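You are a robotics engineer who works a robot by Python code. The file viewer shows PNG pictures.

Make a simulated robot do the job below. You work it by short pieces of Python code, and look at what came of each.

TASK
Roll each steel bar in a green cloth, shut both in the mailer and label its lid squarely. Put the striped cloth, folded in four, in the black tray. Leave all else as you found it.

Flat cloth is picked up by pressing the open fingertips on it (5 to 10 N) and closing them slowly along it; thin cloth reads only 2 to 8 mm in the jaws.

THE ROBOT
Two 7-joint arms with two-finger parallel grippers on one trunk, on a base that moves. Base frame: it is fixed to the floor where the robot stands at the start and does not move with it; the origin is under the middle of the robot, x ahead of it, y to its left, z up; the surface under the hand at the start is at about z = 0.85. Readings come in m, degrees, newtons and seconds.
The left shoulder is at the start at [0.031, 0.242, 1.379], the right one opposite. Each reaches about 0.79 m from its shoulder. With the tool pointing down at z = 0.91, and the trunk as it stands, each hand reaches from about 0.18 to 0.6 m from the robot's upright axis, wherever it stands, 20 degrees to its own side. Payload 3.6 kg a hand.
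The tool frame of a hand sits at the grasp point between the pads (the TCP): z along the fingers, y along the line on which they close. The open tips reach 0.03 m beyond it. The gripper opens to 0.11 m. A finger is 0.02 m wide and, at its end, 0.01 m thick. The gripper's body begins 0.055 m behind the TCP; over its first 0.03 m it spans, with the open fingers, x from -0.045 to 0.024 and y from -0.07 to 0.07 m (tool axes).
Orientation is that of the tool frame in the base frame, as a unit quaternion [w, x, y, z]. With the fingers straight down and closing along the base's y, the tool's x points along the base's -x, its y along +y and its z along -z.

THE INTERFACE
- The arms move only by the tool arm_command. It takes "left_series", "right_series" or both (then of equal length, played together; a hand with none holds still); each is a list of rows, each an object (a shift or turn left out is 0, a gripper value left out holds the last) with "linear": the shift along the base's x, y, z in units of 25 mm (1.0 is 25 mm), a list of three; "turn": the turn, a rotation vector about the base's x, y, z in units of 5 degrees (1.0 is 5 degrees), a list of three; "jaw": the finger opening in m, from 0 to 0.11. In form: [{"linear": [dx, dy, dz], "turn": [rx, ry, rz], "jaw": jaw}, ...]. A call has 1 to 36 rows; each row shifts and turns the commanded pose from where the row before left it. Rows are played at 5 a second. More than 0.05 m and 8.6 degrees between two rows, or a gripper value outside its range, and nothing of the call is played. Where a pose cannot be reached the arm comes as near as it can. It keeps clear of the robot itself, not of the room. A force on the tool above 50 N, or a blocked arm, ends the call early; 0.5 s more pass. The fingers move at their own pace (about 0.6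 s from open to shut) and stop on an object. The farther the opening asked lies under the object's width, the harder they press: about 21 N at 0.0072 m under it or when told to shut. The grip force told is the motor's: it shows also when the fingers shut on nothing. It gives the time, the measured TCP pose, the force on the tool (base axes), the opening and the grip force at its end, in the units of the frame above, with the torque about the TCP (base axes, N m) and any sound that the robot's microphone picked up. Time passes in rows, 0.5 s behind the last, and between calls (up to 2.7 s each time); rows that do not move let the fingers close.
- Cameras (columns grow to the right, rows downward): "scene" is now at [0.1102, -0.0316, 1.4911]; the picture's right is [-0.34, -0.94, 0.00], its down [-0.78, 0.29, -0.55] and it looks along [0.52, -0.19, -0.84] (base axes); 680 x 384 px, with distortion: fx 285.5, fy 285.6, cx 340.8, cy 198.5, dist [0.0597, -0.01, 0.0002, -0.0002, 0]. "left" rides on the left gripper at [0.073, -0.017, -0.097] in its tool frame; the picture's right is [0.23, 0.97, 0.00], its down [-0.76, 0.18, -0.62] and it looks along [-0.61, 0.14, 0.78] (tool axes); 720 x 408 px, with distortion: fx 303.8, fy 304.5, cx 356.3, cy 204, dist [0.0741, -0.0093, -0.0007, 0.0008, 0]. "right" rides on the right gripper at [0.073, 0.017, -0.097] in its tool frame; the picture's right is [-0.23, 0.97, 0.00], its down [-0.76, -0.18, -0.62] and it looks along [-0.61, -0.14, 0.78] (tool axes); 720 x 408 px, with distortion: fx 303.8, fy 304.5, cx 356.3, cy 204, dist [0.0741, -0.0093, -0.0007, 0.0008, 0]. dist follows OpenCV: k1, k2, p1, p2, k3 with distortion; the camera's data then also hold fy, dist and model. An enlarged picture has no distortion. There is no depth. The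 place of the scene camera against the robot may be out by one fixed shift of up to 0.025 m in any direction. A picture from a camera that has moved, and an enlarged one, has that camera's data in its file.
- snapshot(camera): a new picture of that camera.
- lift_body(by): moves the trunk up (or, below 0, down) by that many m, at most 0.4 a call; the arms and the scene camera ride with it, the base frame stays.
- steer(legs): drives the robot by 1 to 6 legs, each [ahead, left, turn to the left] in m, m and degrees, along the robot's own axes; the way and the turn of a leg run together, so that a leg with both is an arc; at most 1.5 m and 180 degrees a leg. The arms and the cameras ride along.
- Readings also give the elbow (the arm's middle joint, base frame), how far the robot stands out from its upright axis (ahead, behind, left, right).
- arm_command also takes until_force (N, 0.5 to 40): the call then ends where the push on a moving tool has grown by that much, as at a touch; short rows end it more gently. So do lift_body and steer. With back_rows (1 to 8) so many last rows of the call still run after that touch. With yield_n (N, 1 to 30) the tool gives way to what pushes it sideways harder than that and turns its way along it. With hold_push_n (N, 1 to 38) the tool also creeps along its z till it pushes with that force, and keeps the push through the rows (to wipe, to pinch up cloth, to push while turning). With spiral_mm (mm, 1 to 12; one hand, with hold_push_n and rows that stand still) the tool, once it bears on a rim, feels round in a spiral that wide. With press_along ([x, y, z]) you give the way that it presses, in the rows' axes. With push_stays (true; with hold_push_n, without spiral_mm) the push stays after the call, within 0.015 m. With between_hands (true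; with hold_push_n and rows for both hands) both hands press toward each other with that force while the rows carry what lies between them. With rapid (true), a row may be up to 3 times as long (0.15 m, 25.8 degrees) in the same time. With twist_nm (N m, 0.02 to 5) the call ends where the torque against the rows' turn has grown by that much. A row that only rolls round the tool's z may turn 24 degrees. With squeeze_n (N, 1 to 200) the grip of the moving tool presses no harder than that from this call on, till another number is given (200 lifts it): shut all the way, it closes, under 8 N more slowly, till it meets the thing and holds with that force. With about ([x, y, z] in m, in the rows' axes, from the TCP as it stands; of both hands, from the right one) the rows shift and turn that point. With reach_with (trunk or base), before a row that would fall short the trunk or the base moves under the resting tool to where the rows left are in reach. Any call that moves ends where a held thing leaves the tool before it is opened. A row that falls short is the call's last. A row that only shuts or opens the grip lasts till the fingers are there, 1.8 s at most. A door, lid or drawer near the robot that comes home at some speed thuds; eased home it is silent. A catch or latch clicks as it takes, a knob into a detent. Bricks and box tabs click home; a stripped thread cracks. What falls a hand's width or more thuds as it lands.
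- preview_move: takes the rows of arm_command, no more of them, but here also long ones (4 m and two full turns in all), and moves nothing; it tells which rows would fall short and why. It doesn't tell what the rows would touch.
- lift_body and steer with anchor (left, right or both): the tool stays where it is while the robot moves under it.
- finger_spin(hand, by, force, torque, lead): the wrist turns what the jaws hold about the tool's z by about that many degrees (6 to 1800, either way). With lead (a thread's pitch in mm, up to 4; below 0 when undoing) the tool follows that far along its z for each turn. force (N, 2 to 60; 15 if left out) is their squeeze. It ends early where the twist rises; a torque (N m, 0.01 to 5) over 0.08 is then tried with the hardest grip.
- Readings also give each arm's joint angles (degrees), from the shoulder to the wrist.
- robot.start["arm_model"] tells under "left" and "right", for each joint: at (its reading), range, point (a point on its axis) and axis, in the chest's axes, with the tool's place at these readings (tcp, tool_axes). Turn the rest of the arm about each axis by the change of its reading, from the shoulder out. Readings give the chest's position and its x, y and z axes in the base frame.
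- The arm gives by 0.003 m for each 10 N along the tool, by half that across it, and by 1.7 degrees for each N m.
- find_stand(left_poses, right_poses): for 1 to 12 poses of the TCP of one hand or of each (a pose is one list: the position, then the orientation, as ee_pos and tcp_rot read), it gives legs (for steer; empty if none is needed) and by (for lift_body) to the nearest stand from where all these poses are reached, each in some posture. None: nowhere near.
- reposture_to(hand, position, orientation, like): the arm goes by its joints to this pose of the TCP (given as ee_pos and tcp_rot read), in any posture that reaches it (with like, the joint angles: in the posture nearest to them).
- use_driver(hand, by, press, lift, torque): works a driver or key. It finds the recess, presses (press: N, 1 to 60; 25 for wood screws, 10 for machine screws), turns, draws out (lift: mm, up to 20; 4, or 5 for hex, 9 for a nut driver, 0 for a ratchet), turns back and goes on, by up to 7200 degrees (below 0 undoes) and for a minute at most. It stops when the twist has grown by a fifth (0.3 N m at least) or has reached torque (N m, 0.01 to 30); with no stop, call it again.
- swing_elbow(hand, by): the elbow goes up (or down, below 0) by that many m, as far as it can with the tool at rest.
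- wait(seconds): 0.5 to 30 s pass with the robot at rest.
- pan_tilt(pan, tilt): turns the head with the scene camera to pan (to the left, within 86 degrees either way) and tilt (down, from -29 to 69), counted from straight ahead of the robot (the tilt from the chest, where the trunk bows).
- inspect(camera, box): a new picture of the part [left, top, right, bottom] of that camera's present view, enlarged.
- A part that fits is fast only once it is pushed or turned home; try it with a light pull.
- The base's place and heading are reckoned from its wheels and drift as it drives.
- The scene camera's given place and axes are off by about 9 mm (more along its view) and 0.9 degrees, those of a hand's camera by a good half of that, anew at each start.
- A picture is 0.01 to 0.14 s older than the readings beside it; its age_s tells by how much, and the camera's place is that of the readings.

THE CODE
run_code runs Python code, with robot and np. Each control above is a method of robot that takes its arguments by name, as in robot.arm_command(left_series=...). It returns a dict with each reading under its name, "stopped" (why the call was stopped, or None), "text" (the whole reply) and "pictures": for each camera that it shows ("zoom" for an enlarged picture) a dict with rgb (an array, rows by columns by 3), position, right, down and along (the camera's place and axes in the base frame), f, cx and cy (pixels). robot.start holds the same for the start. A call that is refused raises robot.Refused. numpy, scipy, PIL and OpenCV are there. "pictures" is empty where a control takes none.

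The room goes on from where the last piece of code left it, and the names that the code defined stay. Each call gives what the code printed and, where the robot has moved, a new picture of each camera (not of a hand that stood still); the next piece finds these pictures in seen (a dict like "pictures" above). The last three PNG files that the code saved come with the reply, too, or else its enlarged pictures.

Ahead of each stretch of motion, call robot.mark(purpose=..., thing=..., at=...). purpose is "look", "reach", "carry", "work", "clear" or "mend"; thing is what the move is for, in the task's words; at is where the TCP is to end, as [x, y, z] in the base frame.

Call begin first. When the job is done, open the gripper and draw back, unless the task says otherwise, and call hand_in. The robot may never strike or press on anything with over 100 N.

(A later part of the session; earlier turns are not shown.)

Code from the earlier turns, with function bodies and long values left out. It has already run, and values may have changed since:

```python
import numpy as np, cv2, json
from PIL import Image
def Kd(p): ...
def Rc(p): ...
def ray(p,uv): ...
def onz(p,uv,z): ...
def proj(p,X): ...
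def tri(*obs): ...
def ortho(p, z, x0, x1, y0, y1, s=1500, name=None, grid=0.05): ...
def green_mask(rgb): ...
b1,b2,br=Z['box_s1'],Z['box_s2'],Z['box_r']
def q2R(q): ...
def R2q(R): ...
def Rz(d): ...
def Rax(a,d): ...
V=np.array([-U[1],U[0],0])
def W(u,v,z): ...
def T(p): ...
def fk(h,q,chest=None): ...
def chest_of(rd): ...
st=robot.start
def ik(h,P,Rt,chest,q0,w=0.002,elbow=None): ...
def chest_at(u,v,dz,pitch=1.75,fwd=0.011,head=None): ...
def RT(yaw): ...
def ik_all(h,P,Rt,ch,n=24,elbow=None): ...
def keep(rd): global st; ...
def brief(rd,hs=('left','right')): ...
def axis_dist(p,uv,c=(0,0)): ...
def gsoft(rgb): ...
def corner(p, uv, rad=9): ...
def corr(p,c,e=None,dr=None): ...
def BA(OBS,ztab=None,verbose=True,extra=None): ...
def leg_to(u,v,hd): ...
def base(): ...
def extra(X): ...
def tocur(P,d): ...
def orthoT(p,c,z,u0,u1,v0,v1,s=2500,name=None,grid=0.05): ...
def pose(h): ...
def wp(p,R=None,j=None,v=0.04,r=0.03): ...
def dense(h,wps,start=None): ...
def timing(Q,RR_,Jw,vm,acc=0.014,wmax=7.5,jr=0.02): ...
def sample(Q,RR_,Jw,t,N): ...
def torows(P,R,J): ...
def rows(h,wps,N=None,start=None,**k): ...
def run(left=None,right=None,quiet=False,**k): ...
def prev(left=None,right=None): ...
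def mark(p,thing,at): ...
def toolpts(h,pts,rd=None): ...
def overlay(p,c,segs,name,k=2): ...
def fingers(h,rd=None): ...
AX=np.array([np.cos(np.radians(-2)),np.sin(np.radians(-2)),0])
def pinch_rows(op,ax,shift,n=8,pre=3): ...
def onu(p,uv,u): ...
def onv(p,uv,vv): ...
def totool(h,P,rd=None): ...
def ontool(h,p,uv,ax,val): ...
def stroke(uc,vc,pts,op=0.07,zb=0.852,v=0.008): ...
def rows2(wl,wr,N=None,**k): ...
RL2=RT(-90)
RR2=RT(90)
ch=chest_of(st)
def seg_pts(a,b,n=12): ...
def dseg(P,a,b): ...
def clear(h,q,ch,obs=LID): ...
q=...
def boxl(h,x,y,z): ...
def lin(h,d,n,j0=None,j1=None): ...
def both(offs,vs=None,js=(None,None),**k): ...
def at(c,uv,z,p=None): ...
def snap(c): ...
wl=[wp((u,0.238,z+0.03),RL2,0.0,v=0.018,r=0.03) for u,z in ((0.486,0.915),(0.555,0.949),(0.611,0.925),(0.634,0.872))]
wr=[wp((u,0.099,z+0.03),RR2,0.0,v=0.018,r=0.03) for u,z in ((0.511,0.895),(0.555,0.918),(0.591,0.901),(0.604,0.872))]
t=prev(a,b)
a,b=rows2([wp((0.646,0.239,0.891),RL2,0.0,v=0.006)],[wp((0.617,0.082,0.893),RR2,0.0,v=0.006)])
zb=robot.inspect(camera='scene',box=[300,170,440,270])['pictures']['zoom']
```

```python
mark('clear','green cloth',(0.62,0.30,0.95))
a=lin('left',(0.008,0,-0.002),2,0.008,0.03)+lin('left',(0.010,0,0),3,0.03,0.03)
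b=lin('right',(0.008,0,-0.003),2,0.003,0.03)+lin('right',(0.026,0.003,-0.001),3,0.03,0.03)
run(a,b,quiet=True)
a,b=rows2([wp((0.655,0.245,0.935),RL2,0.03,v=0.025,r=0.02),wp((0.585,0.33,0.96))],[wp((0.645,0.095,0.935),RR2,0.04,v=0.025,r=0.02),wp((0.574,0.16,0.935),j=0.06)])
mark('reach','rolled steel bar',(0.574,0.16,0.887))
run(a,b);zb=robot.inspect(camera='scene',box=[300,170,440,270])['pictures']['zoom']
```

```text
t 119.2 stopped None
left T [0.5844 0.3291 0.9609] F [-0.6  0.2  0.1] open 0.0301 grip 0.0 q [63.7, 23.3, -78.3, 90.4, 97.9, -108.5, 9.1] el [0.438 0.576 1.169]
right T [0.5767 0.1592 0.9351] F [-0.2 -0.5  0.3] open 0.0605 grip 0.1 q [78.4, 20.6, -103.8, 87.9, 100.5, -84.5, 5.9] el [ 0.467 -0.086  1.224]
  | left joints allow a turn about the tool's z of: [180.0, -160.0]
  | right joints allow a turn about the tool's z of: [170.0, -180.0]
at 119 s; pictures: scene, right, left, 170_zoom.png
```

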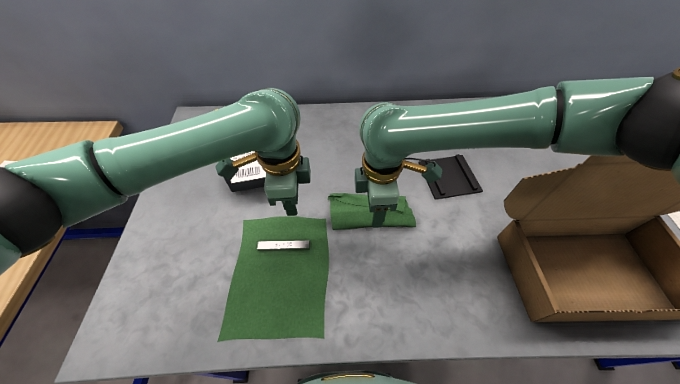

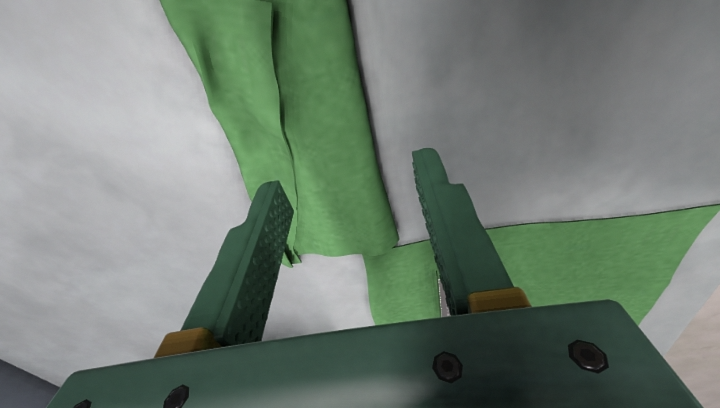

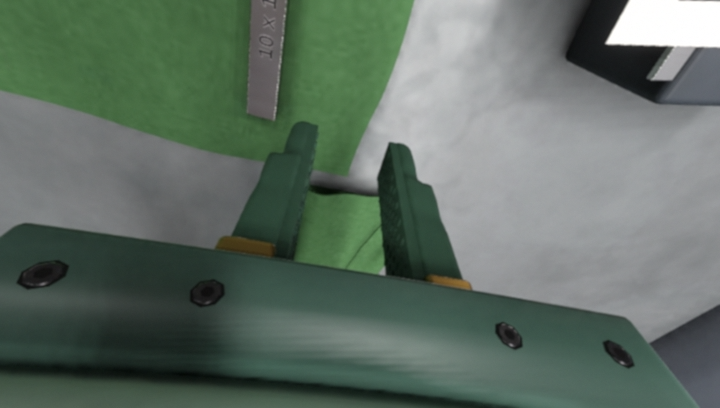

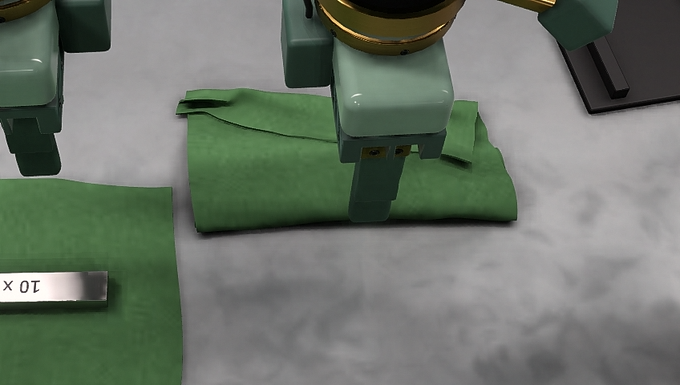

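```python
orthoT(zb,'scene',0.857,0.52,0.68,0.03,0.29,3400,'a.png',0.02)
print([at('right',uv,0.856) for uv in ((352,2),(372,120),(398,243))],[at('right',uv,0.865) for uv in ((272,3),(280,120),(297,245))])
zm=robot.inspect(camera='scene',box=[480,185,680,335])['pictures']['zoom']
Image.fromarray(zm['rgb']).resize((zm['rgb'].shape[1]*2,zm['rgb'].shape[0]*2),Image.LANCZOS).save('b.png')
print([at('scene',uv,0.927,b1) for uv in ((96,37),(107,38),(111,274),(122,270),(500,58),(510,57),(580,302),(593,305))])
```

```text
[array([0.5612, 0.0993, 0.856 ]), array([0.5636, 0.1556, 0.856 ]), array([0.5646, 0.2598, 0.856 ])] [array([0.5944, 0.0909, 0.865 ]), array([0.612 , 0.1399, 0.865 ]), array([0.638 , 0.2343, 0.865 ])]
[array([ 0.5305, -0.0996,  0.927 ]), array([ 0.5301, -0.1068,  0.927 ]), array([ 0.3624, -0.0987,  0.927 ]), array([ 0.3653, -0.1051,  0.927 ]), array([ 0.5298, -0.3594,  0.927 ]), array([ 0.5311, -0.366 ,  0.927 ]), array([ 0.3624, -0.3593,  0.927 ]), array([ 0.3611, -0.366 ,  0.927 ])]
at 119 s; pictures: a.png, b.png
```

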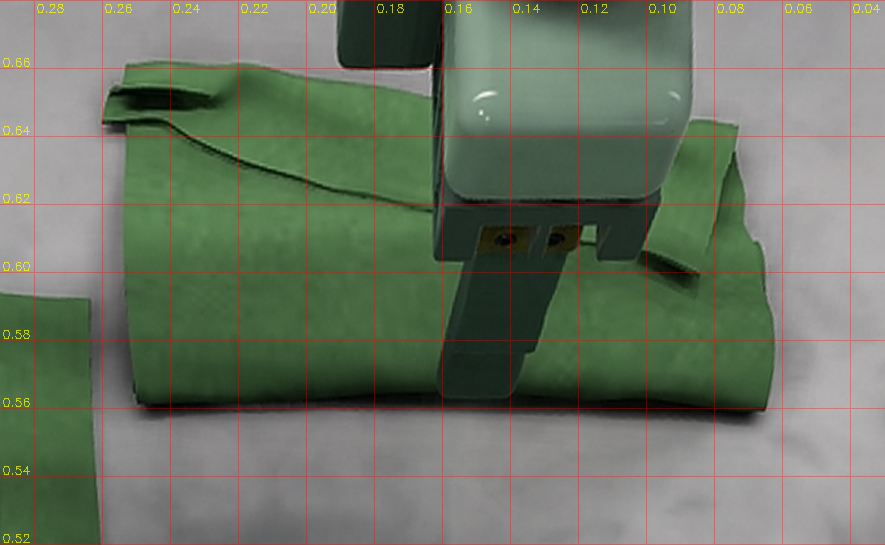

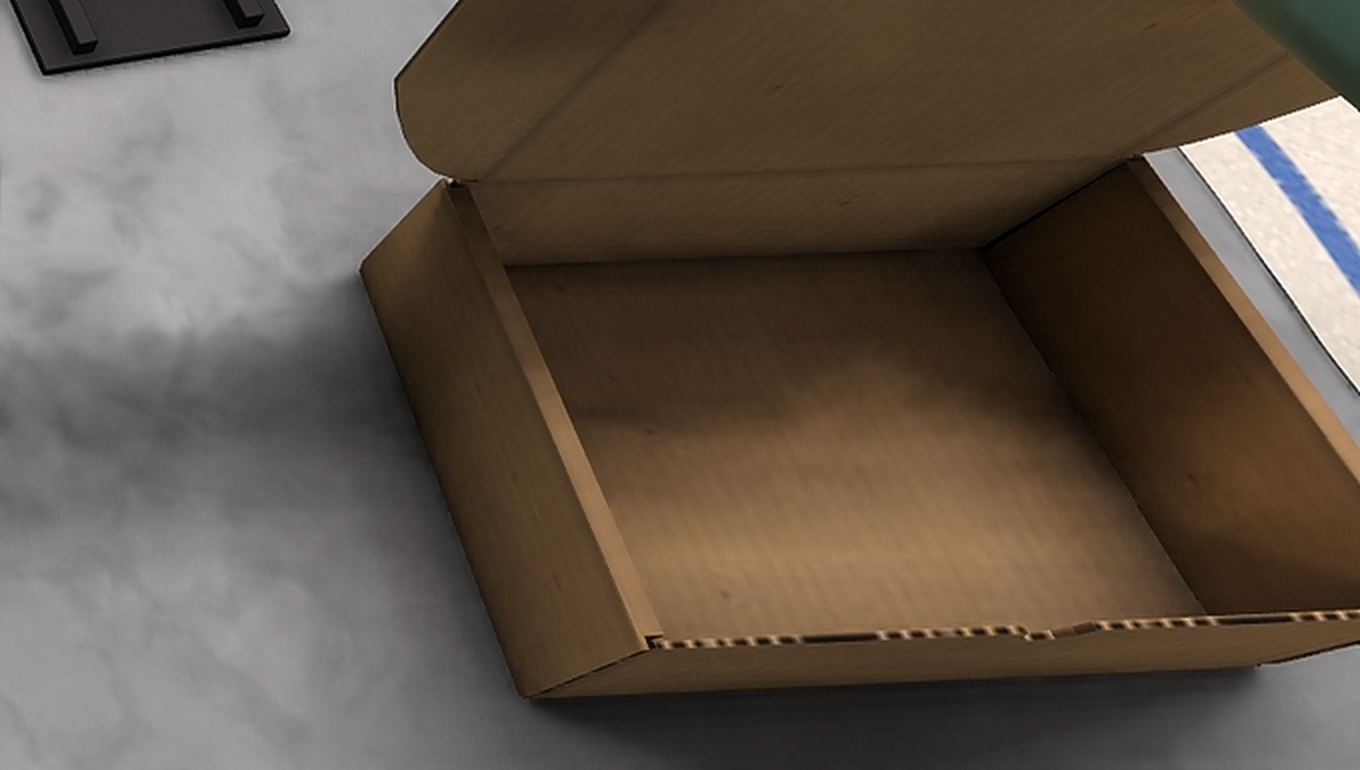

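```python
mark('reach','rolled steel bar',(0.579,0.159,0.885))
b=rows('right',[wp((0.579,0.159,0.8845),RR2,0.048,v=0.014)])+[dict(jaw=0.036),dict(jaw=0.024),dict(jaw=0.0)]
run(right=b)
assert 0.016<st['right_opening']<0.04 and not st['stopped']
mark('carry','rolled steel bar to the mailer',(0.44,0.10,0.99))
b=rows('right',[wp((0.575,0.158,0.96),RR2,0.0,v=0.025,r=0.04),wp((0.44,0.12,0.99),v=0.035)])
run(right=b);zb=robot.inspect(camera='scene',box=[310,200,490,340])['pictures']['zoom']
zl=robot.inspect(camera='left',box=[60,80,320,240])['pictures']['zoom']
```

```text
t 121.9 stopped None
right T [0.5793 0.1609 0.8852] F [-0.2 -0.4  1. ] open 0.0216 grip 21.0 q [72.3, 18.2, -104.0, 80.8, 94.4, -79.4, 1.5] el [ 0.458 -0.075  1.197]
  | right joints allow a turn about the tool's z of: [170.0, -170.0]
t 124.3 stopped None
right T [0.4383 0.1203 0.9904] F [ 0.9 -0.  -1.9] open 0.0216 grip 21.0 q [86.3, 34.6, -110.3, 127.8, 96.1, -88.9, 33.2] el [ 0.443 -0.158  1.267]
  | right joints allow a turn about the tool's z of: [140.0, -200.0]
at 124 s; pictures: scene, right, 175_zoom.png, 176_zoom.png
```

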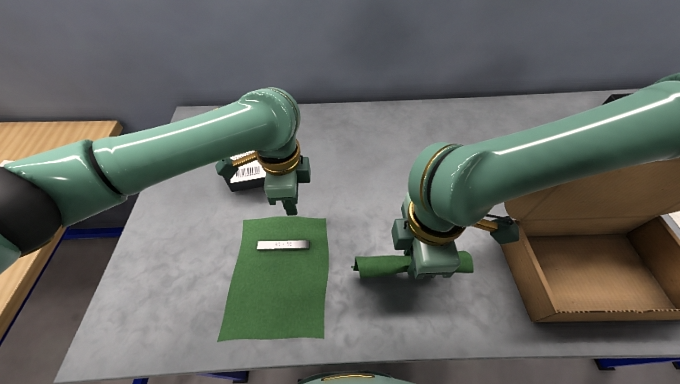

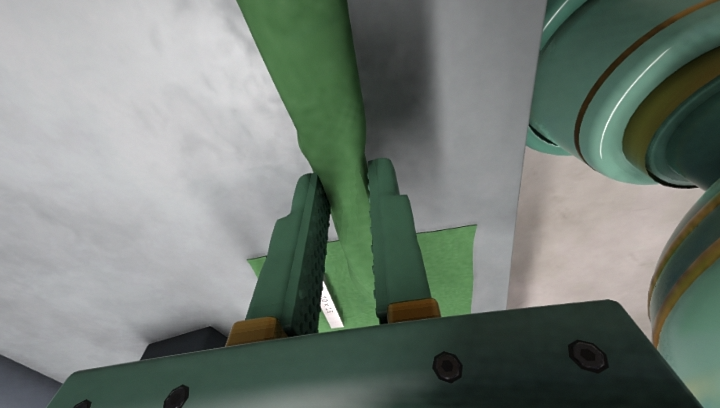

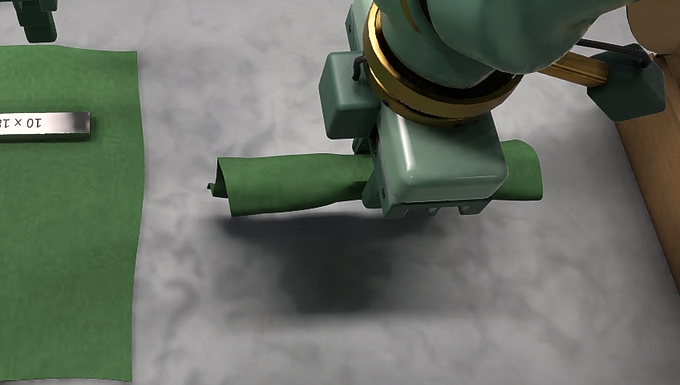

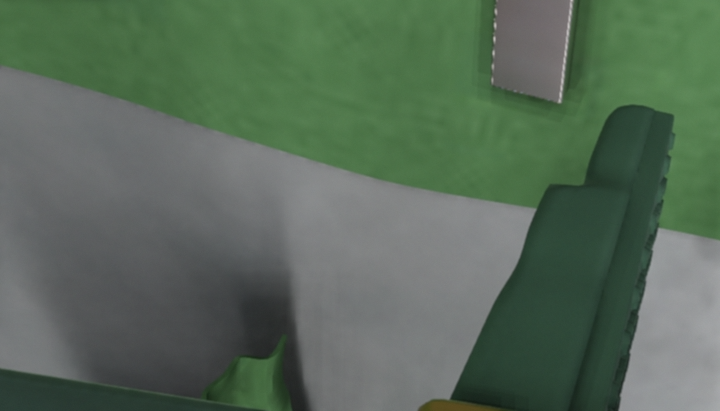

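```python
Xp,res=tri((corr(zb,'scene'),(208,186)),(corr(zl,'left'),(285,337)));print(T(Xp),res)
def tilt(R,b): return Rax(-V,b)@R          # top of the hand leans toward the robot
def tipwp(h,u,v,z,b=0,R0=None,**k):
    R=tilt(R0 if R0 is not None else (RL2 if h=='left' else RR2),b);return wp(np.array([u,v,z])-T(R[:,2]*0.03),R,**k)
wr=[wp((0.41,0.04,1.04),RR2,0.0,r=0.04),wp((0.405,-0.19,1.04),r=0.04),tipwp('right',0.405,-0.234,0.975,0,v=0.025,r=0.02),tipwp('right',0.405,-0.234,0.925,5,v=0.02)]
b=rows('right',wr);prev(right=b)
ch=chest_of(st);q=st['right_joint angles']
for w in wr+[tipwp('right',0.46,-0.234,0.89,15),tipwp('right',0.485,-0.234,0.862,22)]:
    q,ep,er,pts=ik('right',W(*w['p']),w['R'] if w['R'] is not None else RR2,ch,q);c=clear('right',q,ch);print(q.round(0),round(ep,3),T(pts[3]),{k:round(float(v),3) for k,v in c.items()})
```

```text
[0.4667 0.2152 0.8755] [0.0011 0.0011]
Traceback (most recent call last):
  File "code65", line 6, in <module>
    wr=[wp((0.41,0.04,1.04),RR2,0.0,r=0.04),wp((0.405,-0.19,1.04),r=0.04),tipwp('right',0.405,-0.234,0.975,0,v=0.025,r=0.02),tipwp('right',0.405,-0.234,0.925,5,v=0.02)]
                                                                          ~~~~~^^^^^^^^^^^^^^^^^^^^^^^^^^^^^^^^^^^^^^^^^^^^^
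TypeError: tipwp() got multiple values for argument 'v'
at 124 s; pictures: none, as the robot has not moved
```

```python
def tipwp(h,u,vv,z,b=0,R0=None,**k):
    R=tilt(R0 if R0 is not None else (RL2 if h=='left' else RR2),b);return wp(np.array([u,vv,z])-T(R[:,2]*0.03),R,**k)
mark('work','green cloth (roll: bring its end under the bar)',(0.565,0.155,0.888))
wr=[tipwp('right',0.455,0.145,0.944,15,v=0.02,r=0.015),tipwp('right',0.50,0.152,0.932,15,v=0.015),tipwp('right',0.54,0.155,0.908,8,v=0.018),tipwp('right',0.567,0.155,0.859,0,v=0.016)]
b=rows('right',wr);t=prev(right=b)
if 'every row' in t:
    run(right=b);zb=robot.inspect(camera='scene',box=[300,190,450,290])['pictures']['zoom']
```

```text
preview 13 rows: every row is in reach
t 127.4 stopped None
right T [0.5678 0.1565 0.8909] F [-1.1  0.3  1.6] open 0.0211 grip 21.4 q [74.4, 20.2, -106.4, 85.6, 94.5, -78.4, 3.9] el [ 0.46  -0.083  1.202]
  | right joints allow a turn about the tool's z of: [170.0, -170.0]
at 128 s; pictures: scene, right, 180_zoom.png
```

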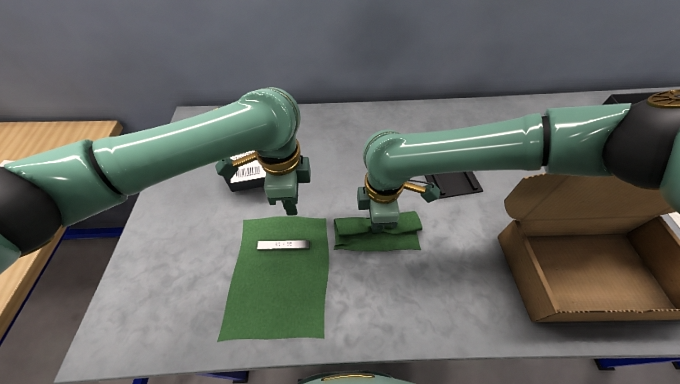

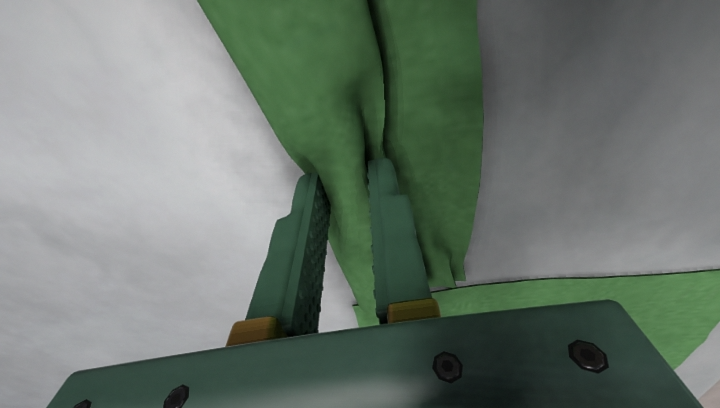

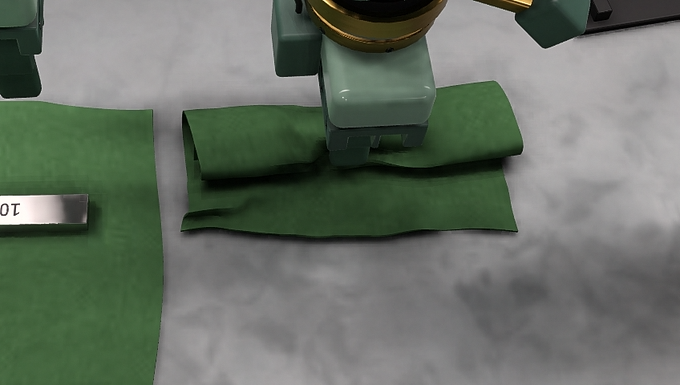

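```python
orthoT(zb,'scene',0.853,0.48,0.64,0.03,0.29,3400,'a.png',0.02)
print([at('right',uv,0.853) for uv in ((478,2),(483,100),(478,200),(464,280))],[at('right',uv,0.86) for uv in ((368,2),(383,100))])
```

```text
[array([0.51  , 0.1006, 0.853 ]), array([0.5072, 0.1353, 0.853 ]), array([0.5085, 0.1892, 0.853 ]), array([0.5173, 0.2568, 0.853 ])] [array([0.5462, 0.0903, 0.86  ]), array([0.5471, 0.1224, 0.86  ])]
at 128 s; pictures: a.png
```

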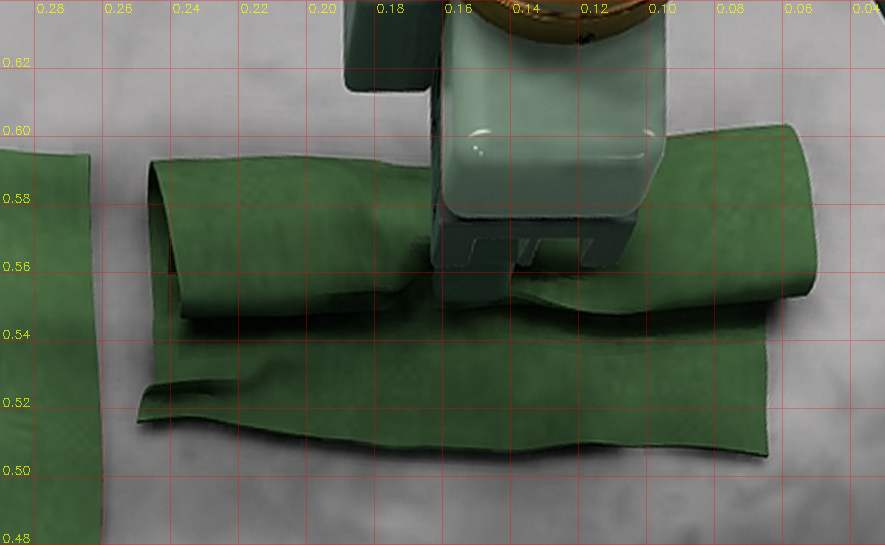

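```python
mark('clear','rolled steel bar',(0.568,0.156,0.925))
run(right=[dict(linear=[0,0,-0.04],jaw=0.038)],quiet=True)
mark('reach','green cloth (last strip, both hands)',(0.525,0.215,0.884))
a,b=rows2([wp((0.56,0.29,0.95),RL2,0.028,v=0.025),wp((0.5245,0.217,0.925),j=0.023,r=0.015),wp((0.5245,0.217,0.8845),v=0.012)],[wp((0.567,0.155,0.93),RR2,0.038,v=0.02,r=0.015),wp((0.523,0.095,0.925),j=0.023,r=0.015),wp((0.523,0.095,0.8845),v=0.012)])
t=prev(a,b)
if 'every row' in t:
    run(a,b)
    mark('work','green cloth (pinch the last strip and fold it over)',(0.575,0.217,0.905))
    pr=pinch_rows(0.023,np.array([1.,0,0]),0.0105,n=6)
    run(pr,pr,hold_push_n=6)
```

```text
preview 9 rows: every row is in reach
t 130.9 stopped None
left T [0.5249 0.2157 0.8846] F [ 1.2 -0.1 -0.9] open 0.0207 grip 0.0 q [56.4, 6.1, -85.7, 80.5, 84.7, -101.3, 16.1] el [0.424 0.486 1.119]
right T [0.5212 0.0946 0.8846] F [-0.1 -0.  -0.6] open 0.0224 grip 0.1 q [73.5, 32.8, -108.8, 100.7, 87.4, -77.1, 8.0] el [ 0.433 -0.148  1.207]
  | left joints allow a turn about the tool's z of: [180.0, -160.0]
  | right joints allow a turn about the tool's z of: [160.0, -180.0]
t 133.5 stopped None
left T [0.5352 0.2153 0.8822] F [-1.6 -0.8  5.7] open 0.0032 grip 13.5 q [56.5, 5.4, -84.9, 77.5, 84.5, -99.9, 13.4] el [0.427 0.48  1.121]
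right T [0.5311 0.0954 0.8822] F [-0.8  1.2  4.7] open 0.002 grip 10.3 q [73.2, 31.8, -108.2, 97.9, 88.1, -76.7, 5.9] el [ 0.436 -0.144  1.205]
  | left joints allow a turn about the tool's z of: [180.0, -160.0]
  | right joints allow a turn about the tool's z of: [160.0, -170.0]
at 133 s; pictures: scene, right, left
```

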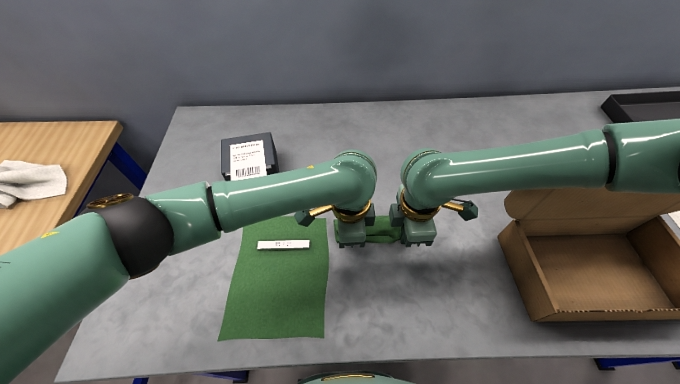

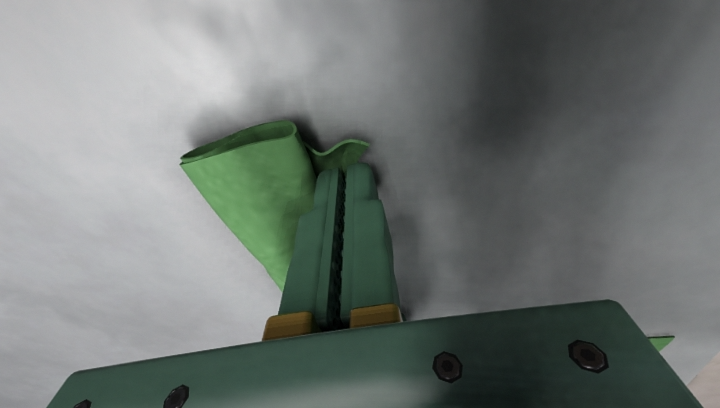

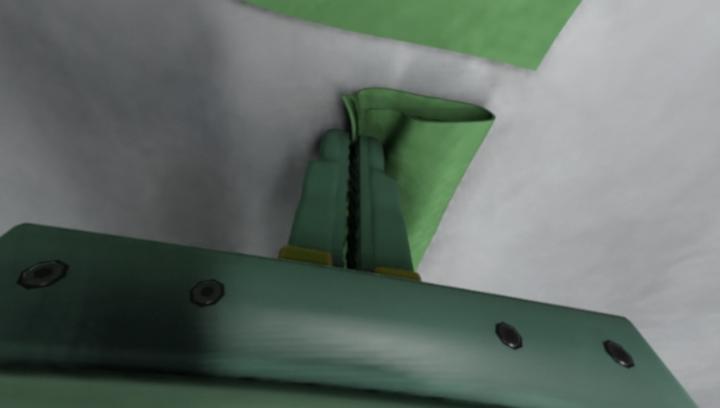

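```python
pl,_=pose('left');pr_,_=pose('right')
pts=((0.537,0.870),(0.552,0.877),(0.570,0.874))
a,b=rows2([wp((u,pl[1],z+0.03),RL2,0.0,v=0.008,r=0.008) for u,z in pts],[wp((u-0.002,pr_[1],z+0.03),RR2,0.0,v=0.008,r=0.008) for u,z in pts])
run(a,b)
zb=robot.inspect(camera='scene',box=[310,195,440,280])['pictures']['zoom']
```

```text
t 135.3 stopped None
left T [0.5696 0.216  0.9006] F [ 0.2 -1.4  0.6] open 0.0032 grip 13.2 q [59.7, 3.2, -82.5, 71.1, 87.6, -101.2, 8.3] el [0.437 0.472 1.139]
right T [0.5688 0.0957 0.9017] F [0.9 0.9 0.3] open 0.002 grip 11.3 q [75.7, 30.1, -105.8, 91.7, 95.0, -78.7, -0.3] el [ 0.443 -0.133  1.216]
  | left joints allow a turn about the tool's z of: [180.0, -160.0]
  | right joints allow a turn about the tool's z of: [170.0, -170.0]
at 135 s; pictures: scene, right, left, 188_zoom.png
```

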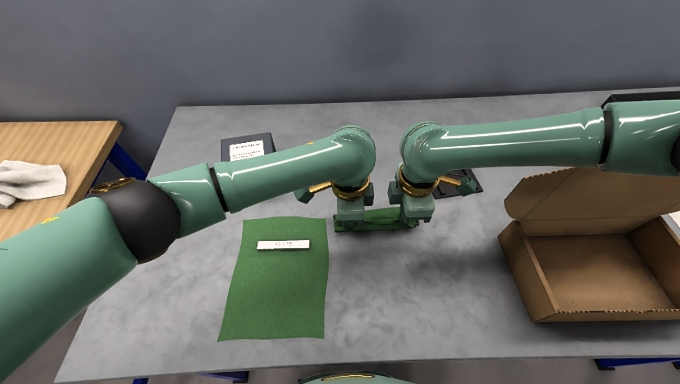

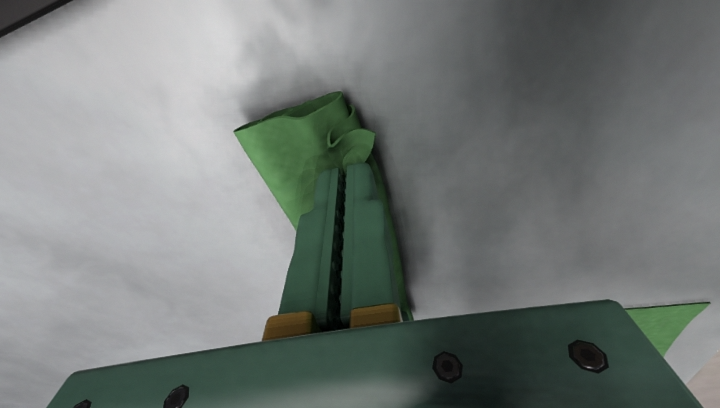

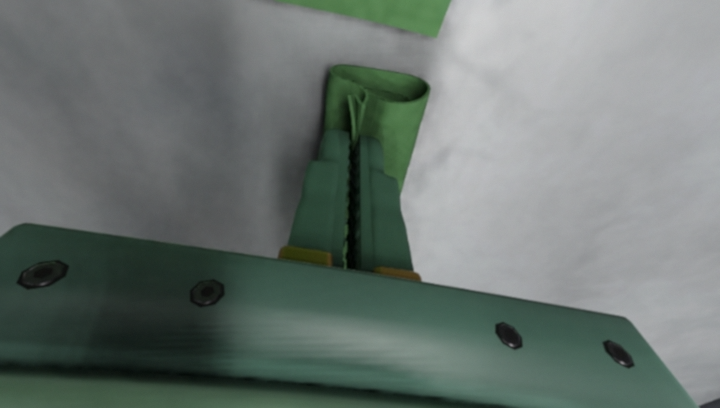

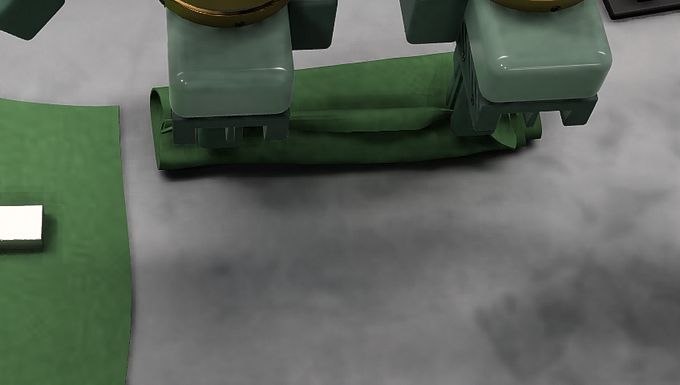

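```python
mark('work','green cloth (smooth the end down on the roll)',(0.605,0.216,0.899))
a=lin('left',(0.008,0,0),2,0,0)+lin('left',(0.009,0,0),2,0.003,0.022)+lin('left',(0.022,0,-0.001),4,0.022,0.022)
run(a,a)
mark('reach','rolled steel bar',(0.578,0.156,0.93))
a,b=rows2([wp((0.61,0.222,0.94),RL2,0.03,v=0.025,r=0.02),wp((0.585,0.40,0.965))],[wp((0.607,0.098,0.94),RR2,0.04,v=0.025,r=0.02),wp((0.578,0.156,0.935),j=0.06)])
run(a,b);zb=robot.inspect(camera='scene',box=[310,195,440,280])['pictures']['zoom']
```

```text
t 137.5 stopped None
left T [0.6092 0.2165 0.9022] F [0.5 0.8 0. ] open 0.0219 grip 0.1 q [61.6, -1.2, -80.0, 58.3, 87.5, -98.6, -1.4] el [0.444 0.444 1.149]
right T [0.6095 0.0957 0.8998] F [-0.3  0.3 -0.6] open 0.0224 grip 0.1 q [75.2, 26.2, -103.3, 80.6, 98.9, -79.1, -8.4] el [ 0.451 -0.114  1.212]
  | left joints allow a turn about the tool's z of: [170.0, -170.0]
  | right joints allow a turn about the tool's z of: [180.0, -160.0]
t 139.5 stopped None
left T [0.5859 0.4011 0.9642] F [-0.7 -0.3 -0.1] open 0.03 grip 0.1 q [62.6, 34.3, -75.7, 95.7, 99.1, -107.2, 2.6] el [0.414 0.632 1.175]
right T [0.5767 0.1553 0.9369] F [-0.  -0.4 -0.4] open 0.0603 grip 0.1 q [79.1, 21.8, -104.3, 89.4, 100.4, -83.8, 6.0] el [ 0.466 -0.092  1.226]
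  | left joints allow a turn about the tool's z of: [170.0, -170.0]
  | right joints allow a turn about the tool's z of: [170.0, -180.0]
at 139 s; pictures: scene, right, left, 192_zoom.png
```

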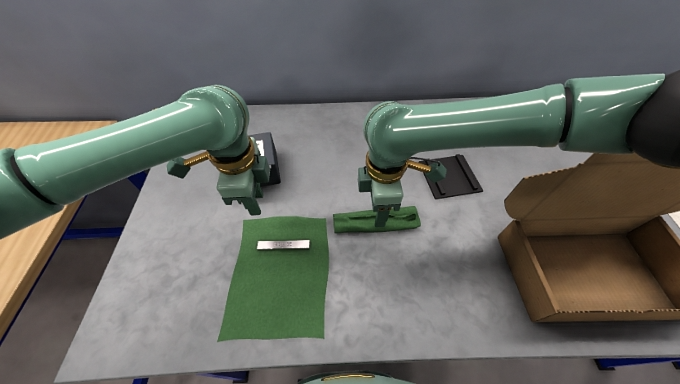

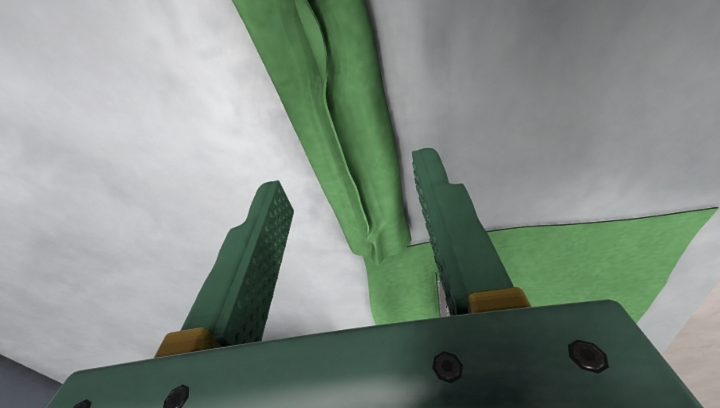

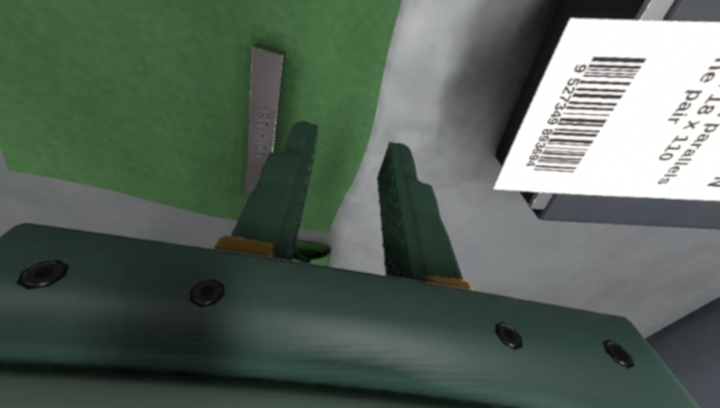

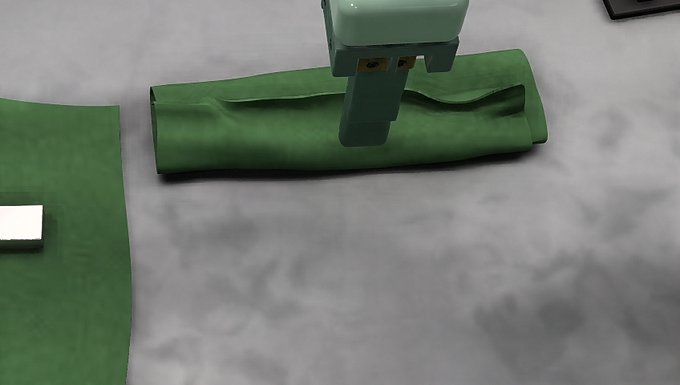

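```python
S6=dict(seen);st6=st
print([at('right',uv,0.856) for uv in ((368,2),(397,150),(410,243))],[at('right',uv,0.862) for uv in ((233,2),(318,182),(352,252))],[at('scene',uv,0.862,zb) for uv in ((153,130),(545,110))])
mark('reach','rolled steel bar',(0.571,0.154,0.885))
b=rows('right',[wp((0.571,0.154,0.8848),RT(91.5),0.05,v=0.014)])+[dict(jaw=0.036),dict(jaw=0.0)]
run(right=b)
assert 0.016<st['right_opening']<0.04 and not st['stopped']
mark('carry','rolled steel bar into the mailer',(0.47,-0.234,0.89))
wr=[wp((0.565,0.154,0.95),None,0.0,v=0.025,r=0.04),wp((0.43,0.08,1.01),RR2,r=0.06),wp((0.425,-0.20,1.01),r=0.04),tipwp('right',0.46,-0.234,0.93,12,v=0.025)]
b=rows('right',wr);t=prev(right=b)
if 'every row' in t: run(right=b)
```

```text
[array([0.5531, 0.0961, 0.856 ]), array([0.5517, 0.1741, 0.856 ]), array([0.5548, 0.2592, 0.856 ])] [array([0.6109, 0.0817, 0.862 ]), array([0.6055, 0.1814, 0.862 ]), array([0.6007, 0.2519, 0.862 ])] [array([0.5744, 0.2468, 0.862 ]), array([0.5752, 0.0533, 0.862 ])]
t 142.0 stopped None
right T [0.5721 0.1547 0.8836] F [ 0.5 -0.3  1.1] open 0.0217 grip 21.1 q [73.3, 19.5, -106.1, 83.3, 94.4, -78.2, 1.1] el [ 0.457 -0.081  1.202]
  | right joints allow a turn about the tool's z of: [170.0, -170.0]
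preview 18 rows: every row is in reach
t 146.8 stopped None
right T [ 0.4512 -0.234   0.9589] F [ 0.3  0.7 -1.9] open 0.0217 grip 20.8 q [82.7, 93.8, -113.1, 115.8, 82.5, -57.3, -44.1] el [ 0.178 -0.319  1.299]
  | right joints allow a turn about the tool's z of: [210.0, -120.0]
at 147 s; pictures: scene, right
```

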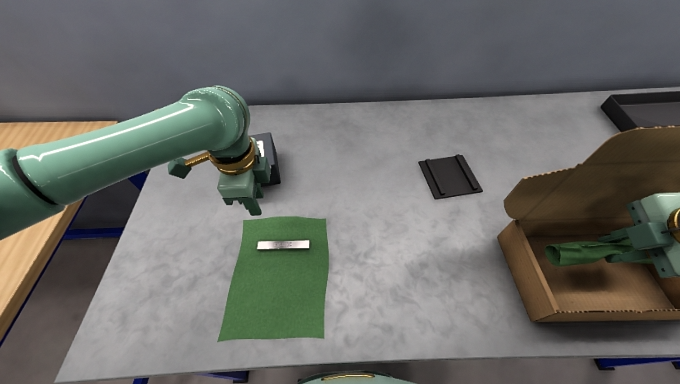

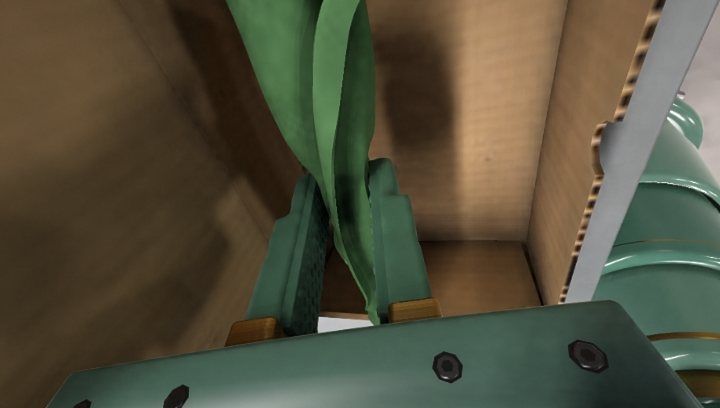

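```python
b=rows('right',[tipwp('right',0.477,-0.23,0.866,14,v=0.018)]);run(right=b,quiet=True)
run(right=[dict(linear=[0,0,-0.1])]*4,until_force=2.5)
mark('clear','rolled steel bar',(0.43,-0.2,1.0))
p,R_=pose('right')
b=[dict(linear=[0,0,0.04],jaw=0.042)]+rows('right',[wp(p+[-0.015,0,0.06],None,0.042,v=0.02,r=0.03),wp((0.42,-0.19,1.03),RR2,0.035)])
for r_ in b: r_['jaw']=max(r_['jaw'],0.04)
run(right=b);zb=robot.inspect(camera='scene',box=[490,200,680,330])['pictures']['zoom']
```

```text
t 149.9 stopped stopped in row 4 (right hand): the force on the tool changed by as much as was asked; the commanded pose now lies on the row's line, as far along as the tool got
right T [ 0.4712 -0.2305  0.8888] F [-1.   0.8 -1. ] open 0.0217 grip 20.7 q [74.6, 82.7, -117.1, 105.3, 70.3, -41.4, -39.5] el [ 0.231 -0.309  1.278]
  | right joints allow a turn about the tool's z of: [210.0, -130.0]
  | stopped in row 4 (right hand): the force on the tool changed by as much as was asked; the commanded pose now lies on the row's line, as far along as the tool got
t 152.1 stopped None
right T [ 0.4186 -0.1901  1.0315] F [-0.5  0.3  0.6] open 0.0401 grip 0.1 q [83.0, 95.7, -98.9, 127.5, 104.4, -88.2, -30.6] el [ 0.175 -0.316  1.307]
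  | right joints allow a turn about the tool's z of: [200.0, -140.0]
at 152 s; pictures: scene, right, 201_zoom.png
```

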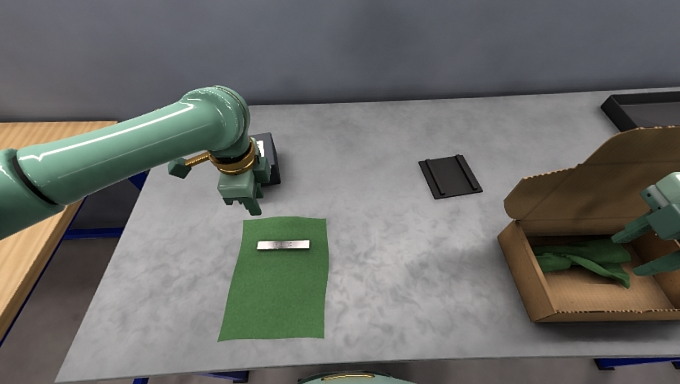

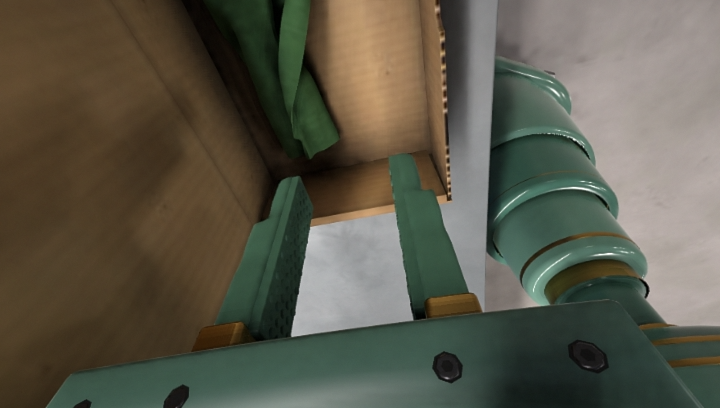

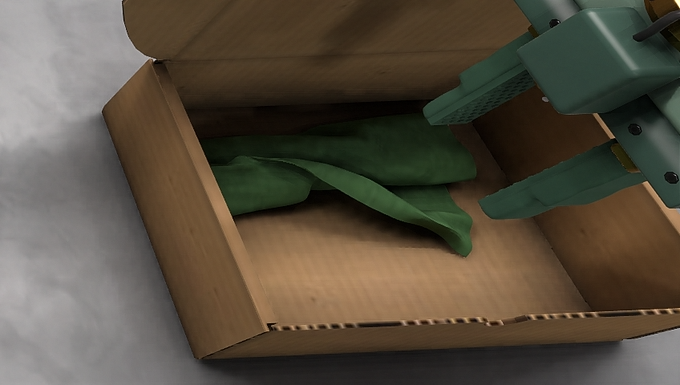

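```python
zz=robot.inspect(camera='scene',box=[200,205,350,350])['pictures']['zoom']
print([at('scene',uv,0.862) for uv in ((258,241),(310,240),(257,248),(310,247))])
RL2=RT(-92);RR2=RT(88)
mark('reach','second green cloth (far corners, both hands)',(0.589,0.426,0.884))
a,b=rows2([wp((0.586,0.408,0.962),RL2,0.028),wp((0.588,0.42,0.95),j=0.026),wp((0.589,0.426,0.925),r=0.015),wp((0.589,0.426,0.8845),v=0.013)],
          [wp((0.43,0.06,1.02),RR2,0.03,v=0.045,r=0.08),wp((0.56,0.265,0.955),j=0.026,v=0.045),wp((0.584,0.296,0.925),r=0.015),wp((0.584,0.296,0.8845),v=0.013)])
t=prev(a,b)
if 'every row' in t: run(a,b)
```

```text
[array([0.5413, 0.4101, 0.862 ]), array([0.5373, 0.299 , 0.862 ]), array([0.5251, 0.4103, 0.862 ]), array([0.5209, 0.2988, 0.862 ])]
preview 18 rows: every row is in reach
t 156.8 stopped None
left T [0.5895 0.4262 0.8862] F [ 0.  -0.1  0.1] open 0.0274 grip 0.1 q [54.0, 33.2, -74.9, 85.5, 87.5, -95.9, -12.6] el [0.39  0.627 1.141]
right T [0.5852 0.2977 0.8856] F [-0.1 -0.   0. ] open 0.0261 grip 0.0 q [67.5, -6.6, -97.9, 54.2, 96.0, -85.1, 2.1] el [0.446 0.061 1.176]
  | left joints allow a turn about the tool's z of: [160.0, -180.0]
  | right joints allow a turn about the tool's z of: [170.0, -170.0]
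at 157 s; pictures: scene, right, left, 203_zoom.png
```

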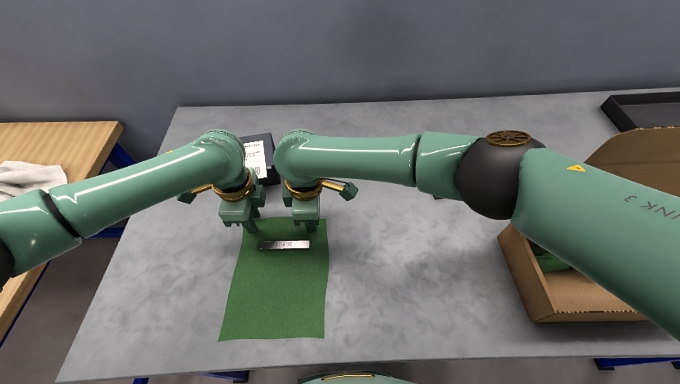

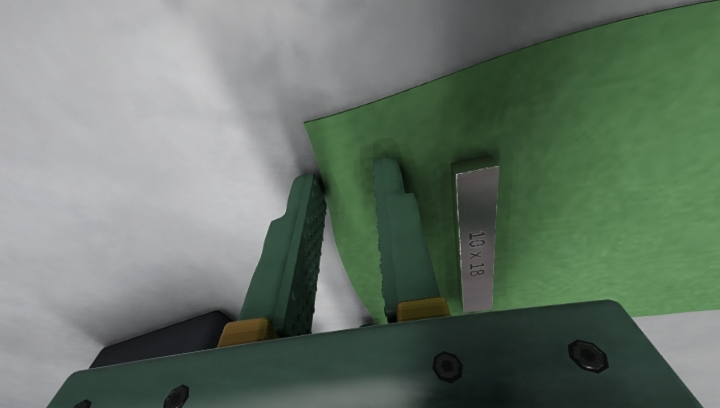

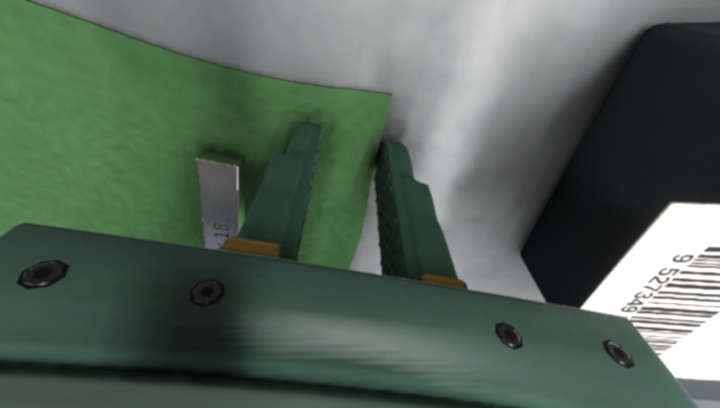

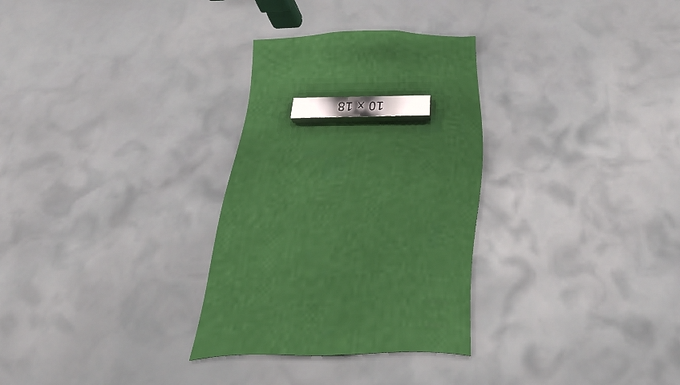

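```python
eL=at('left',(377,160),0.852);eR=at('right',(324,192),0.852)
print(eL,at('left',(391,94),0.852),eR,at('right',(304,123),0.852),at('left',(197,157),0.862),at('left',(240,165),0.862),at('right',(456,174),0.862),at('right',(499,166),0.862))
pl,_=pose('left');pr_,_=pose('right')
dl=float(np.clip(eL[0]-0.004-(pl[0]+0.013),-0.008,0.003));dr=float(np.clip(eR[0]-0.004-(pr_[0]+0.013),-0.008,0.003));print(dl,dr)
mark('work','second green cloth (pinch the far corners, fold them over the bar)',(0.515,0.426,0.898))
A=pinch_rows(0.026,AX,-0.012,n=7);B=pinch_rows(0.026,AX,-0.012,n=7)
A[0]=dict(linear=(W(dl,0,0)/0.025).tolist(),jaw=0.026);B[0]=dict(linear=(W(dr,0,0)/0.025).tolist(),jaw=0.026)
run(A,B,hold_push_n=6);
```

```text
[0.6051 0.4236 0.852 ] [0.6032 0.4551 0.852 ] [0.6002 0.3033 0.852 ] [0.5963 0.2669 0.852 ] [0.5258 0.4143 0.862 ] [0.5437 0.4141 0.862 ] [0.5385 0.3028 0.862 ] [0.5211 0.3036 0.862 ]
-0.0013506454118289435 -0.001970018762274428
t 159.4 stopped None
left T [0.578  0.4275 0.881 ] F [ 0.1 -1.2  7.3] open 0.0022 grip 21.3 q [52.7, 34.6, -75.2, 88.2, 86.1, -95.0, -11.4] el [0.383 0.633 1.138]
right T [0.5718 0.2978 0.8815] F [1.4 0.1 5.8] open 0.0029 grip 10.5 q [67.1, -5.3, -98.6, 58.2, 94.8, -84.9, 5.3] el [0.449 0.055 1.173]
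  | left joints allow a turn about the tool's z of: [160.0, -180.0]
  | right joints allow a turn about the tool's z of: [170.0, -170.0]
at 159 s; pictures: scene, right, left
```

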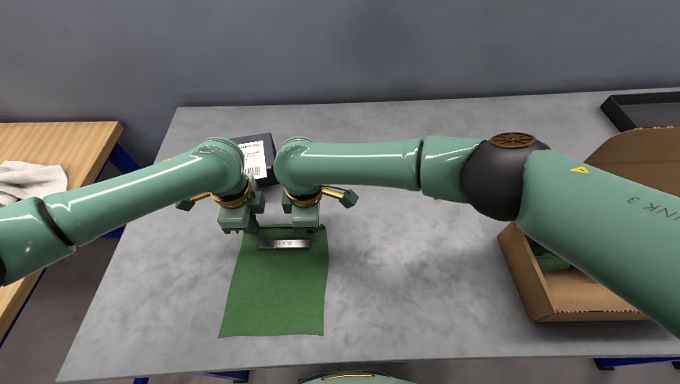

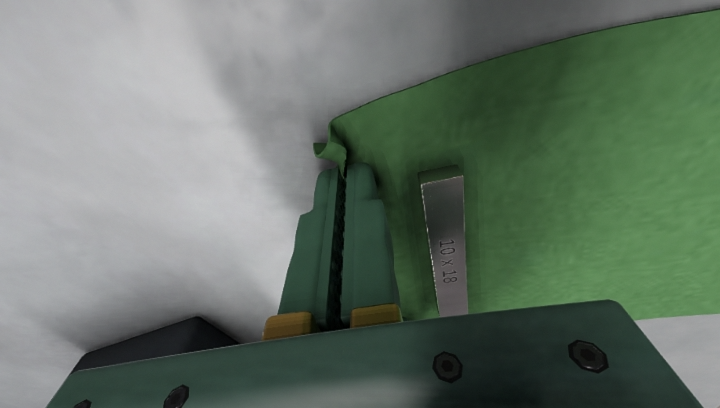

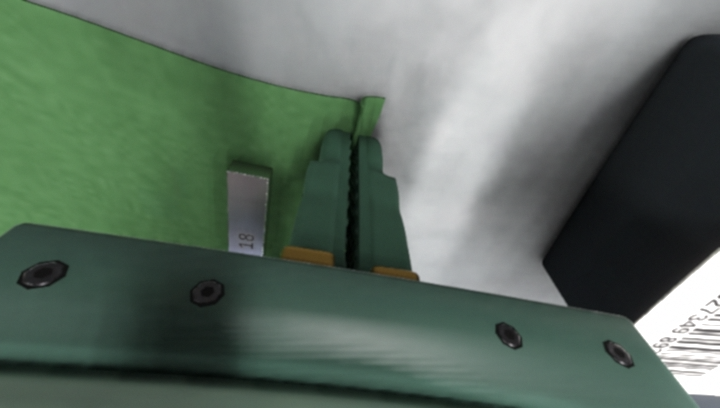

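```python
pts=((0.022,0.873),(0.0,0.881),(-0.019,0.872),(-0.028,0.867))
a,b=rows2([wp((0.5437+du,0.428,z+0.03),RL2,0.0,v=0.01,r=0.01) for du,z in pts],[wp((0.5385+du,0.298,z+0.03),RR2,0.0,v=0.01,r=0.01) for du,z in pts])
run(a,b);zb=robot.inspect(camera='scene',box=[220,205,350,290])['pictures']['zoom']
```

```text
t 161.4 stopped None
left T [0.5146 0.4287 0.8942] F [-0.1 -1.4 -0.2] open 0.0022 grip 21.0 q [50.5, 41.6, -77.8, 104.7, 85.5, -98.3, 0.2] el [0.359 0.665 1.142]
right T [0.5098 0.2987 0.8951] F [0.1 2.1 1.2] open 0.0029 grip 10.8 q [68.4, -0.6, -102.0, 77.4, 93.5, -88.5, 21.8] el [0.454 0.031 1.172]
  | left joints allow a turn about the tool's z of: [170.0, -170.0]
  | right joints allow a turn about the tool's z of: [150.0, -190.0]
at 161 s; pictures: scene, right, left, 210_zoom.png
```

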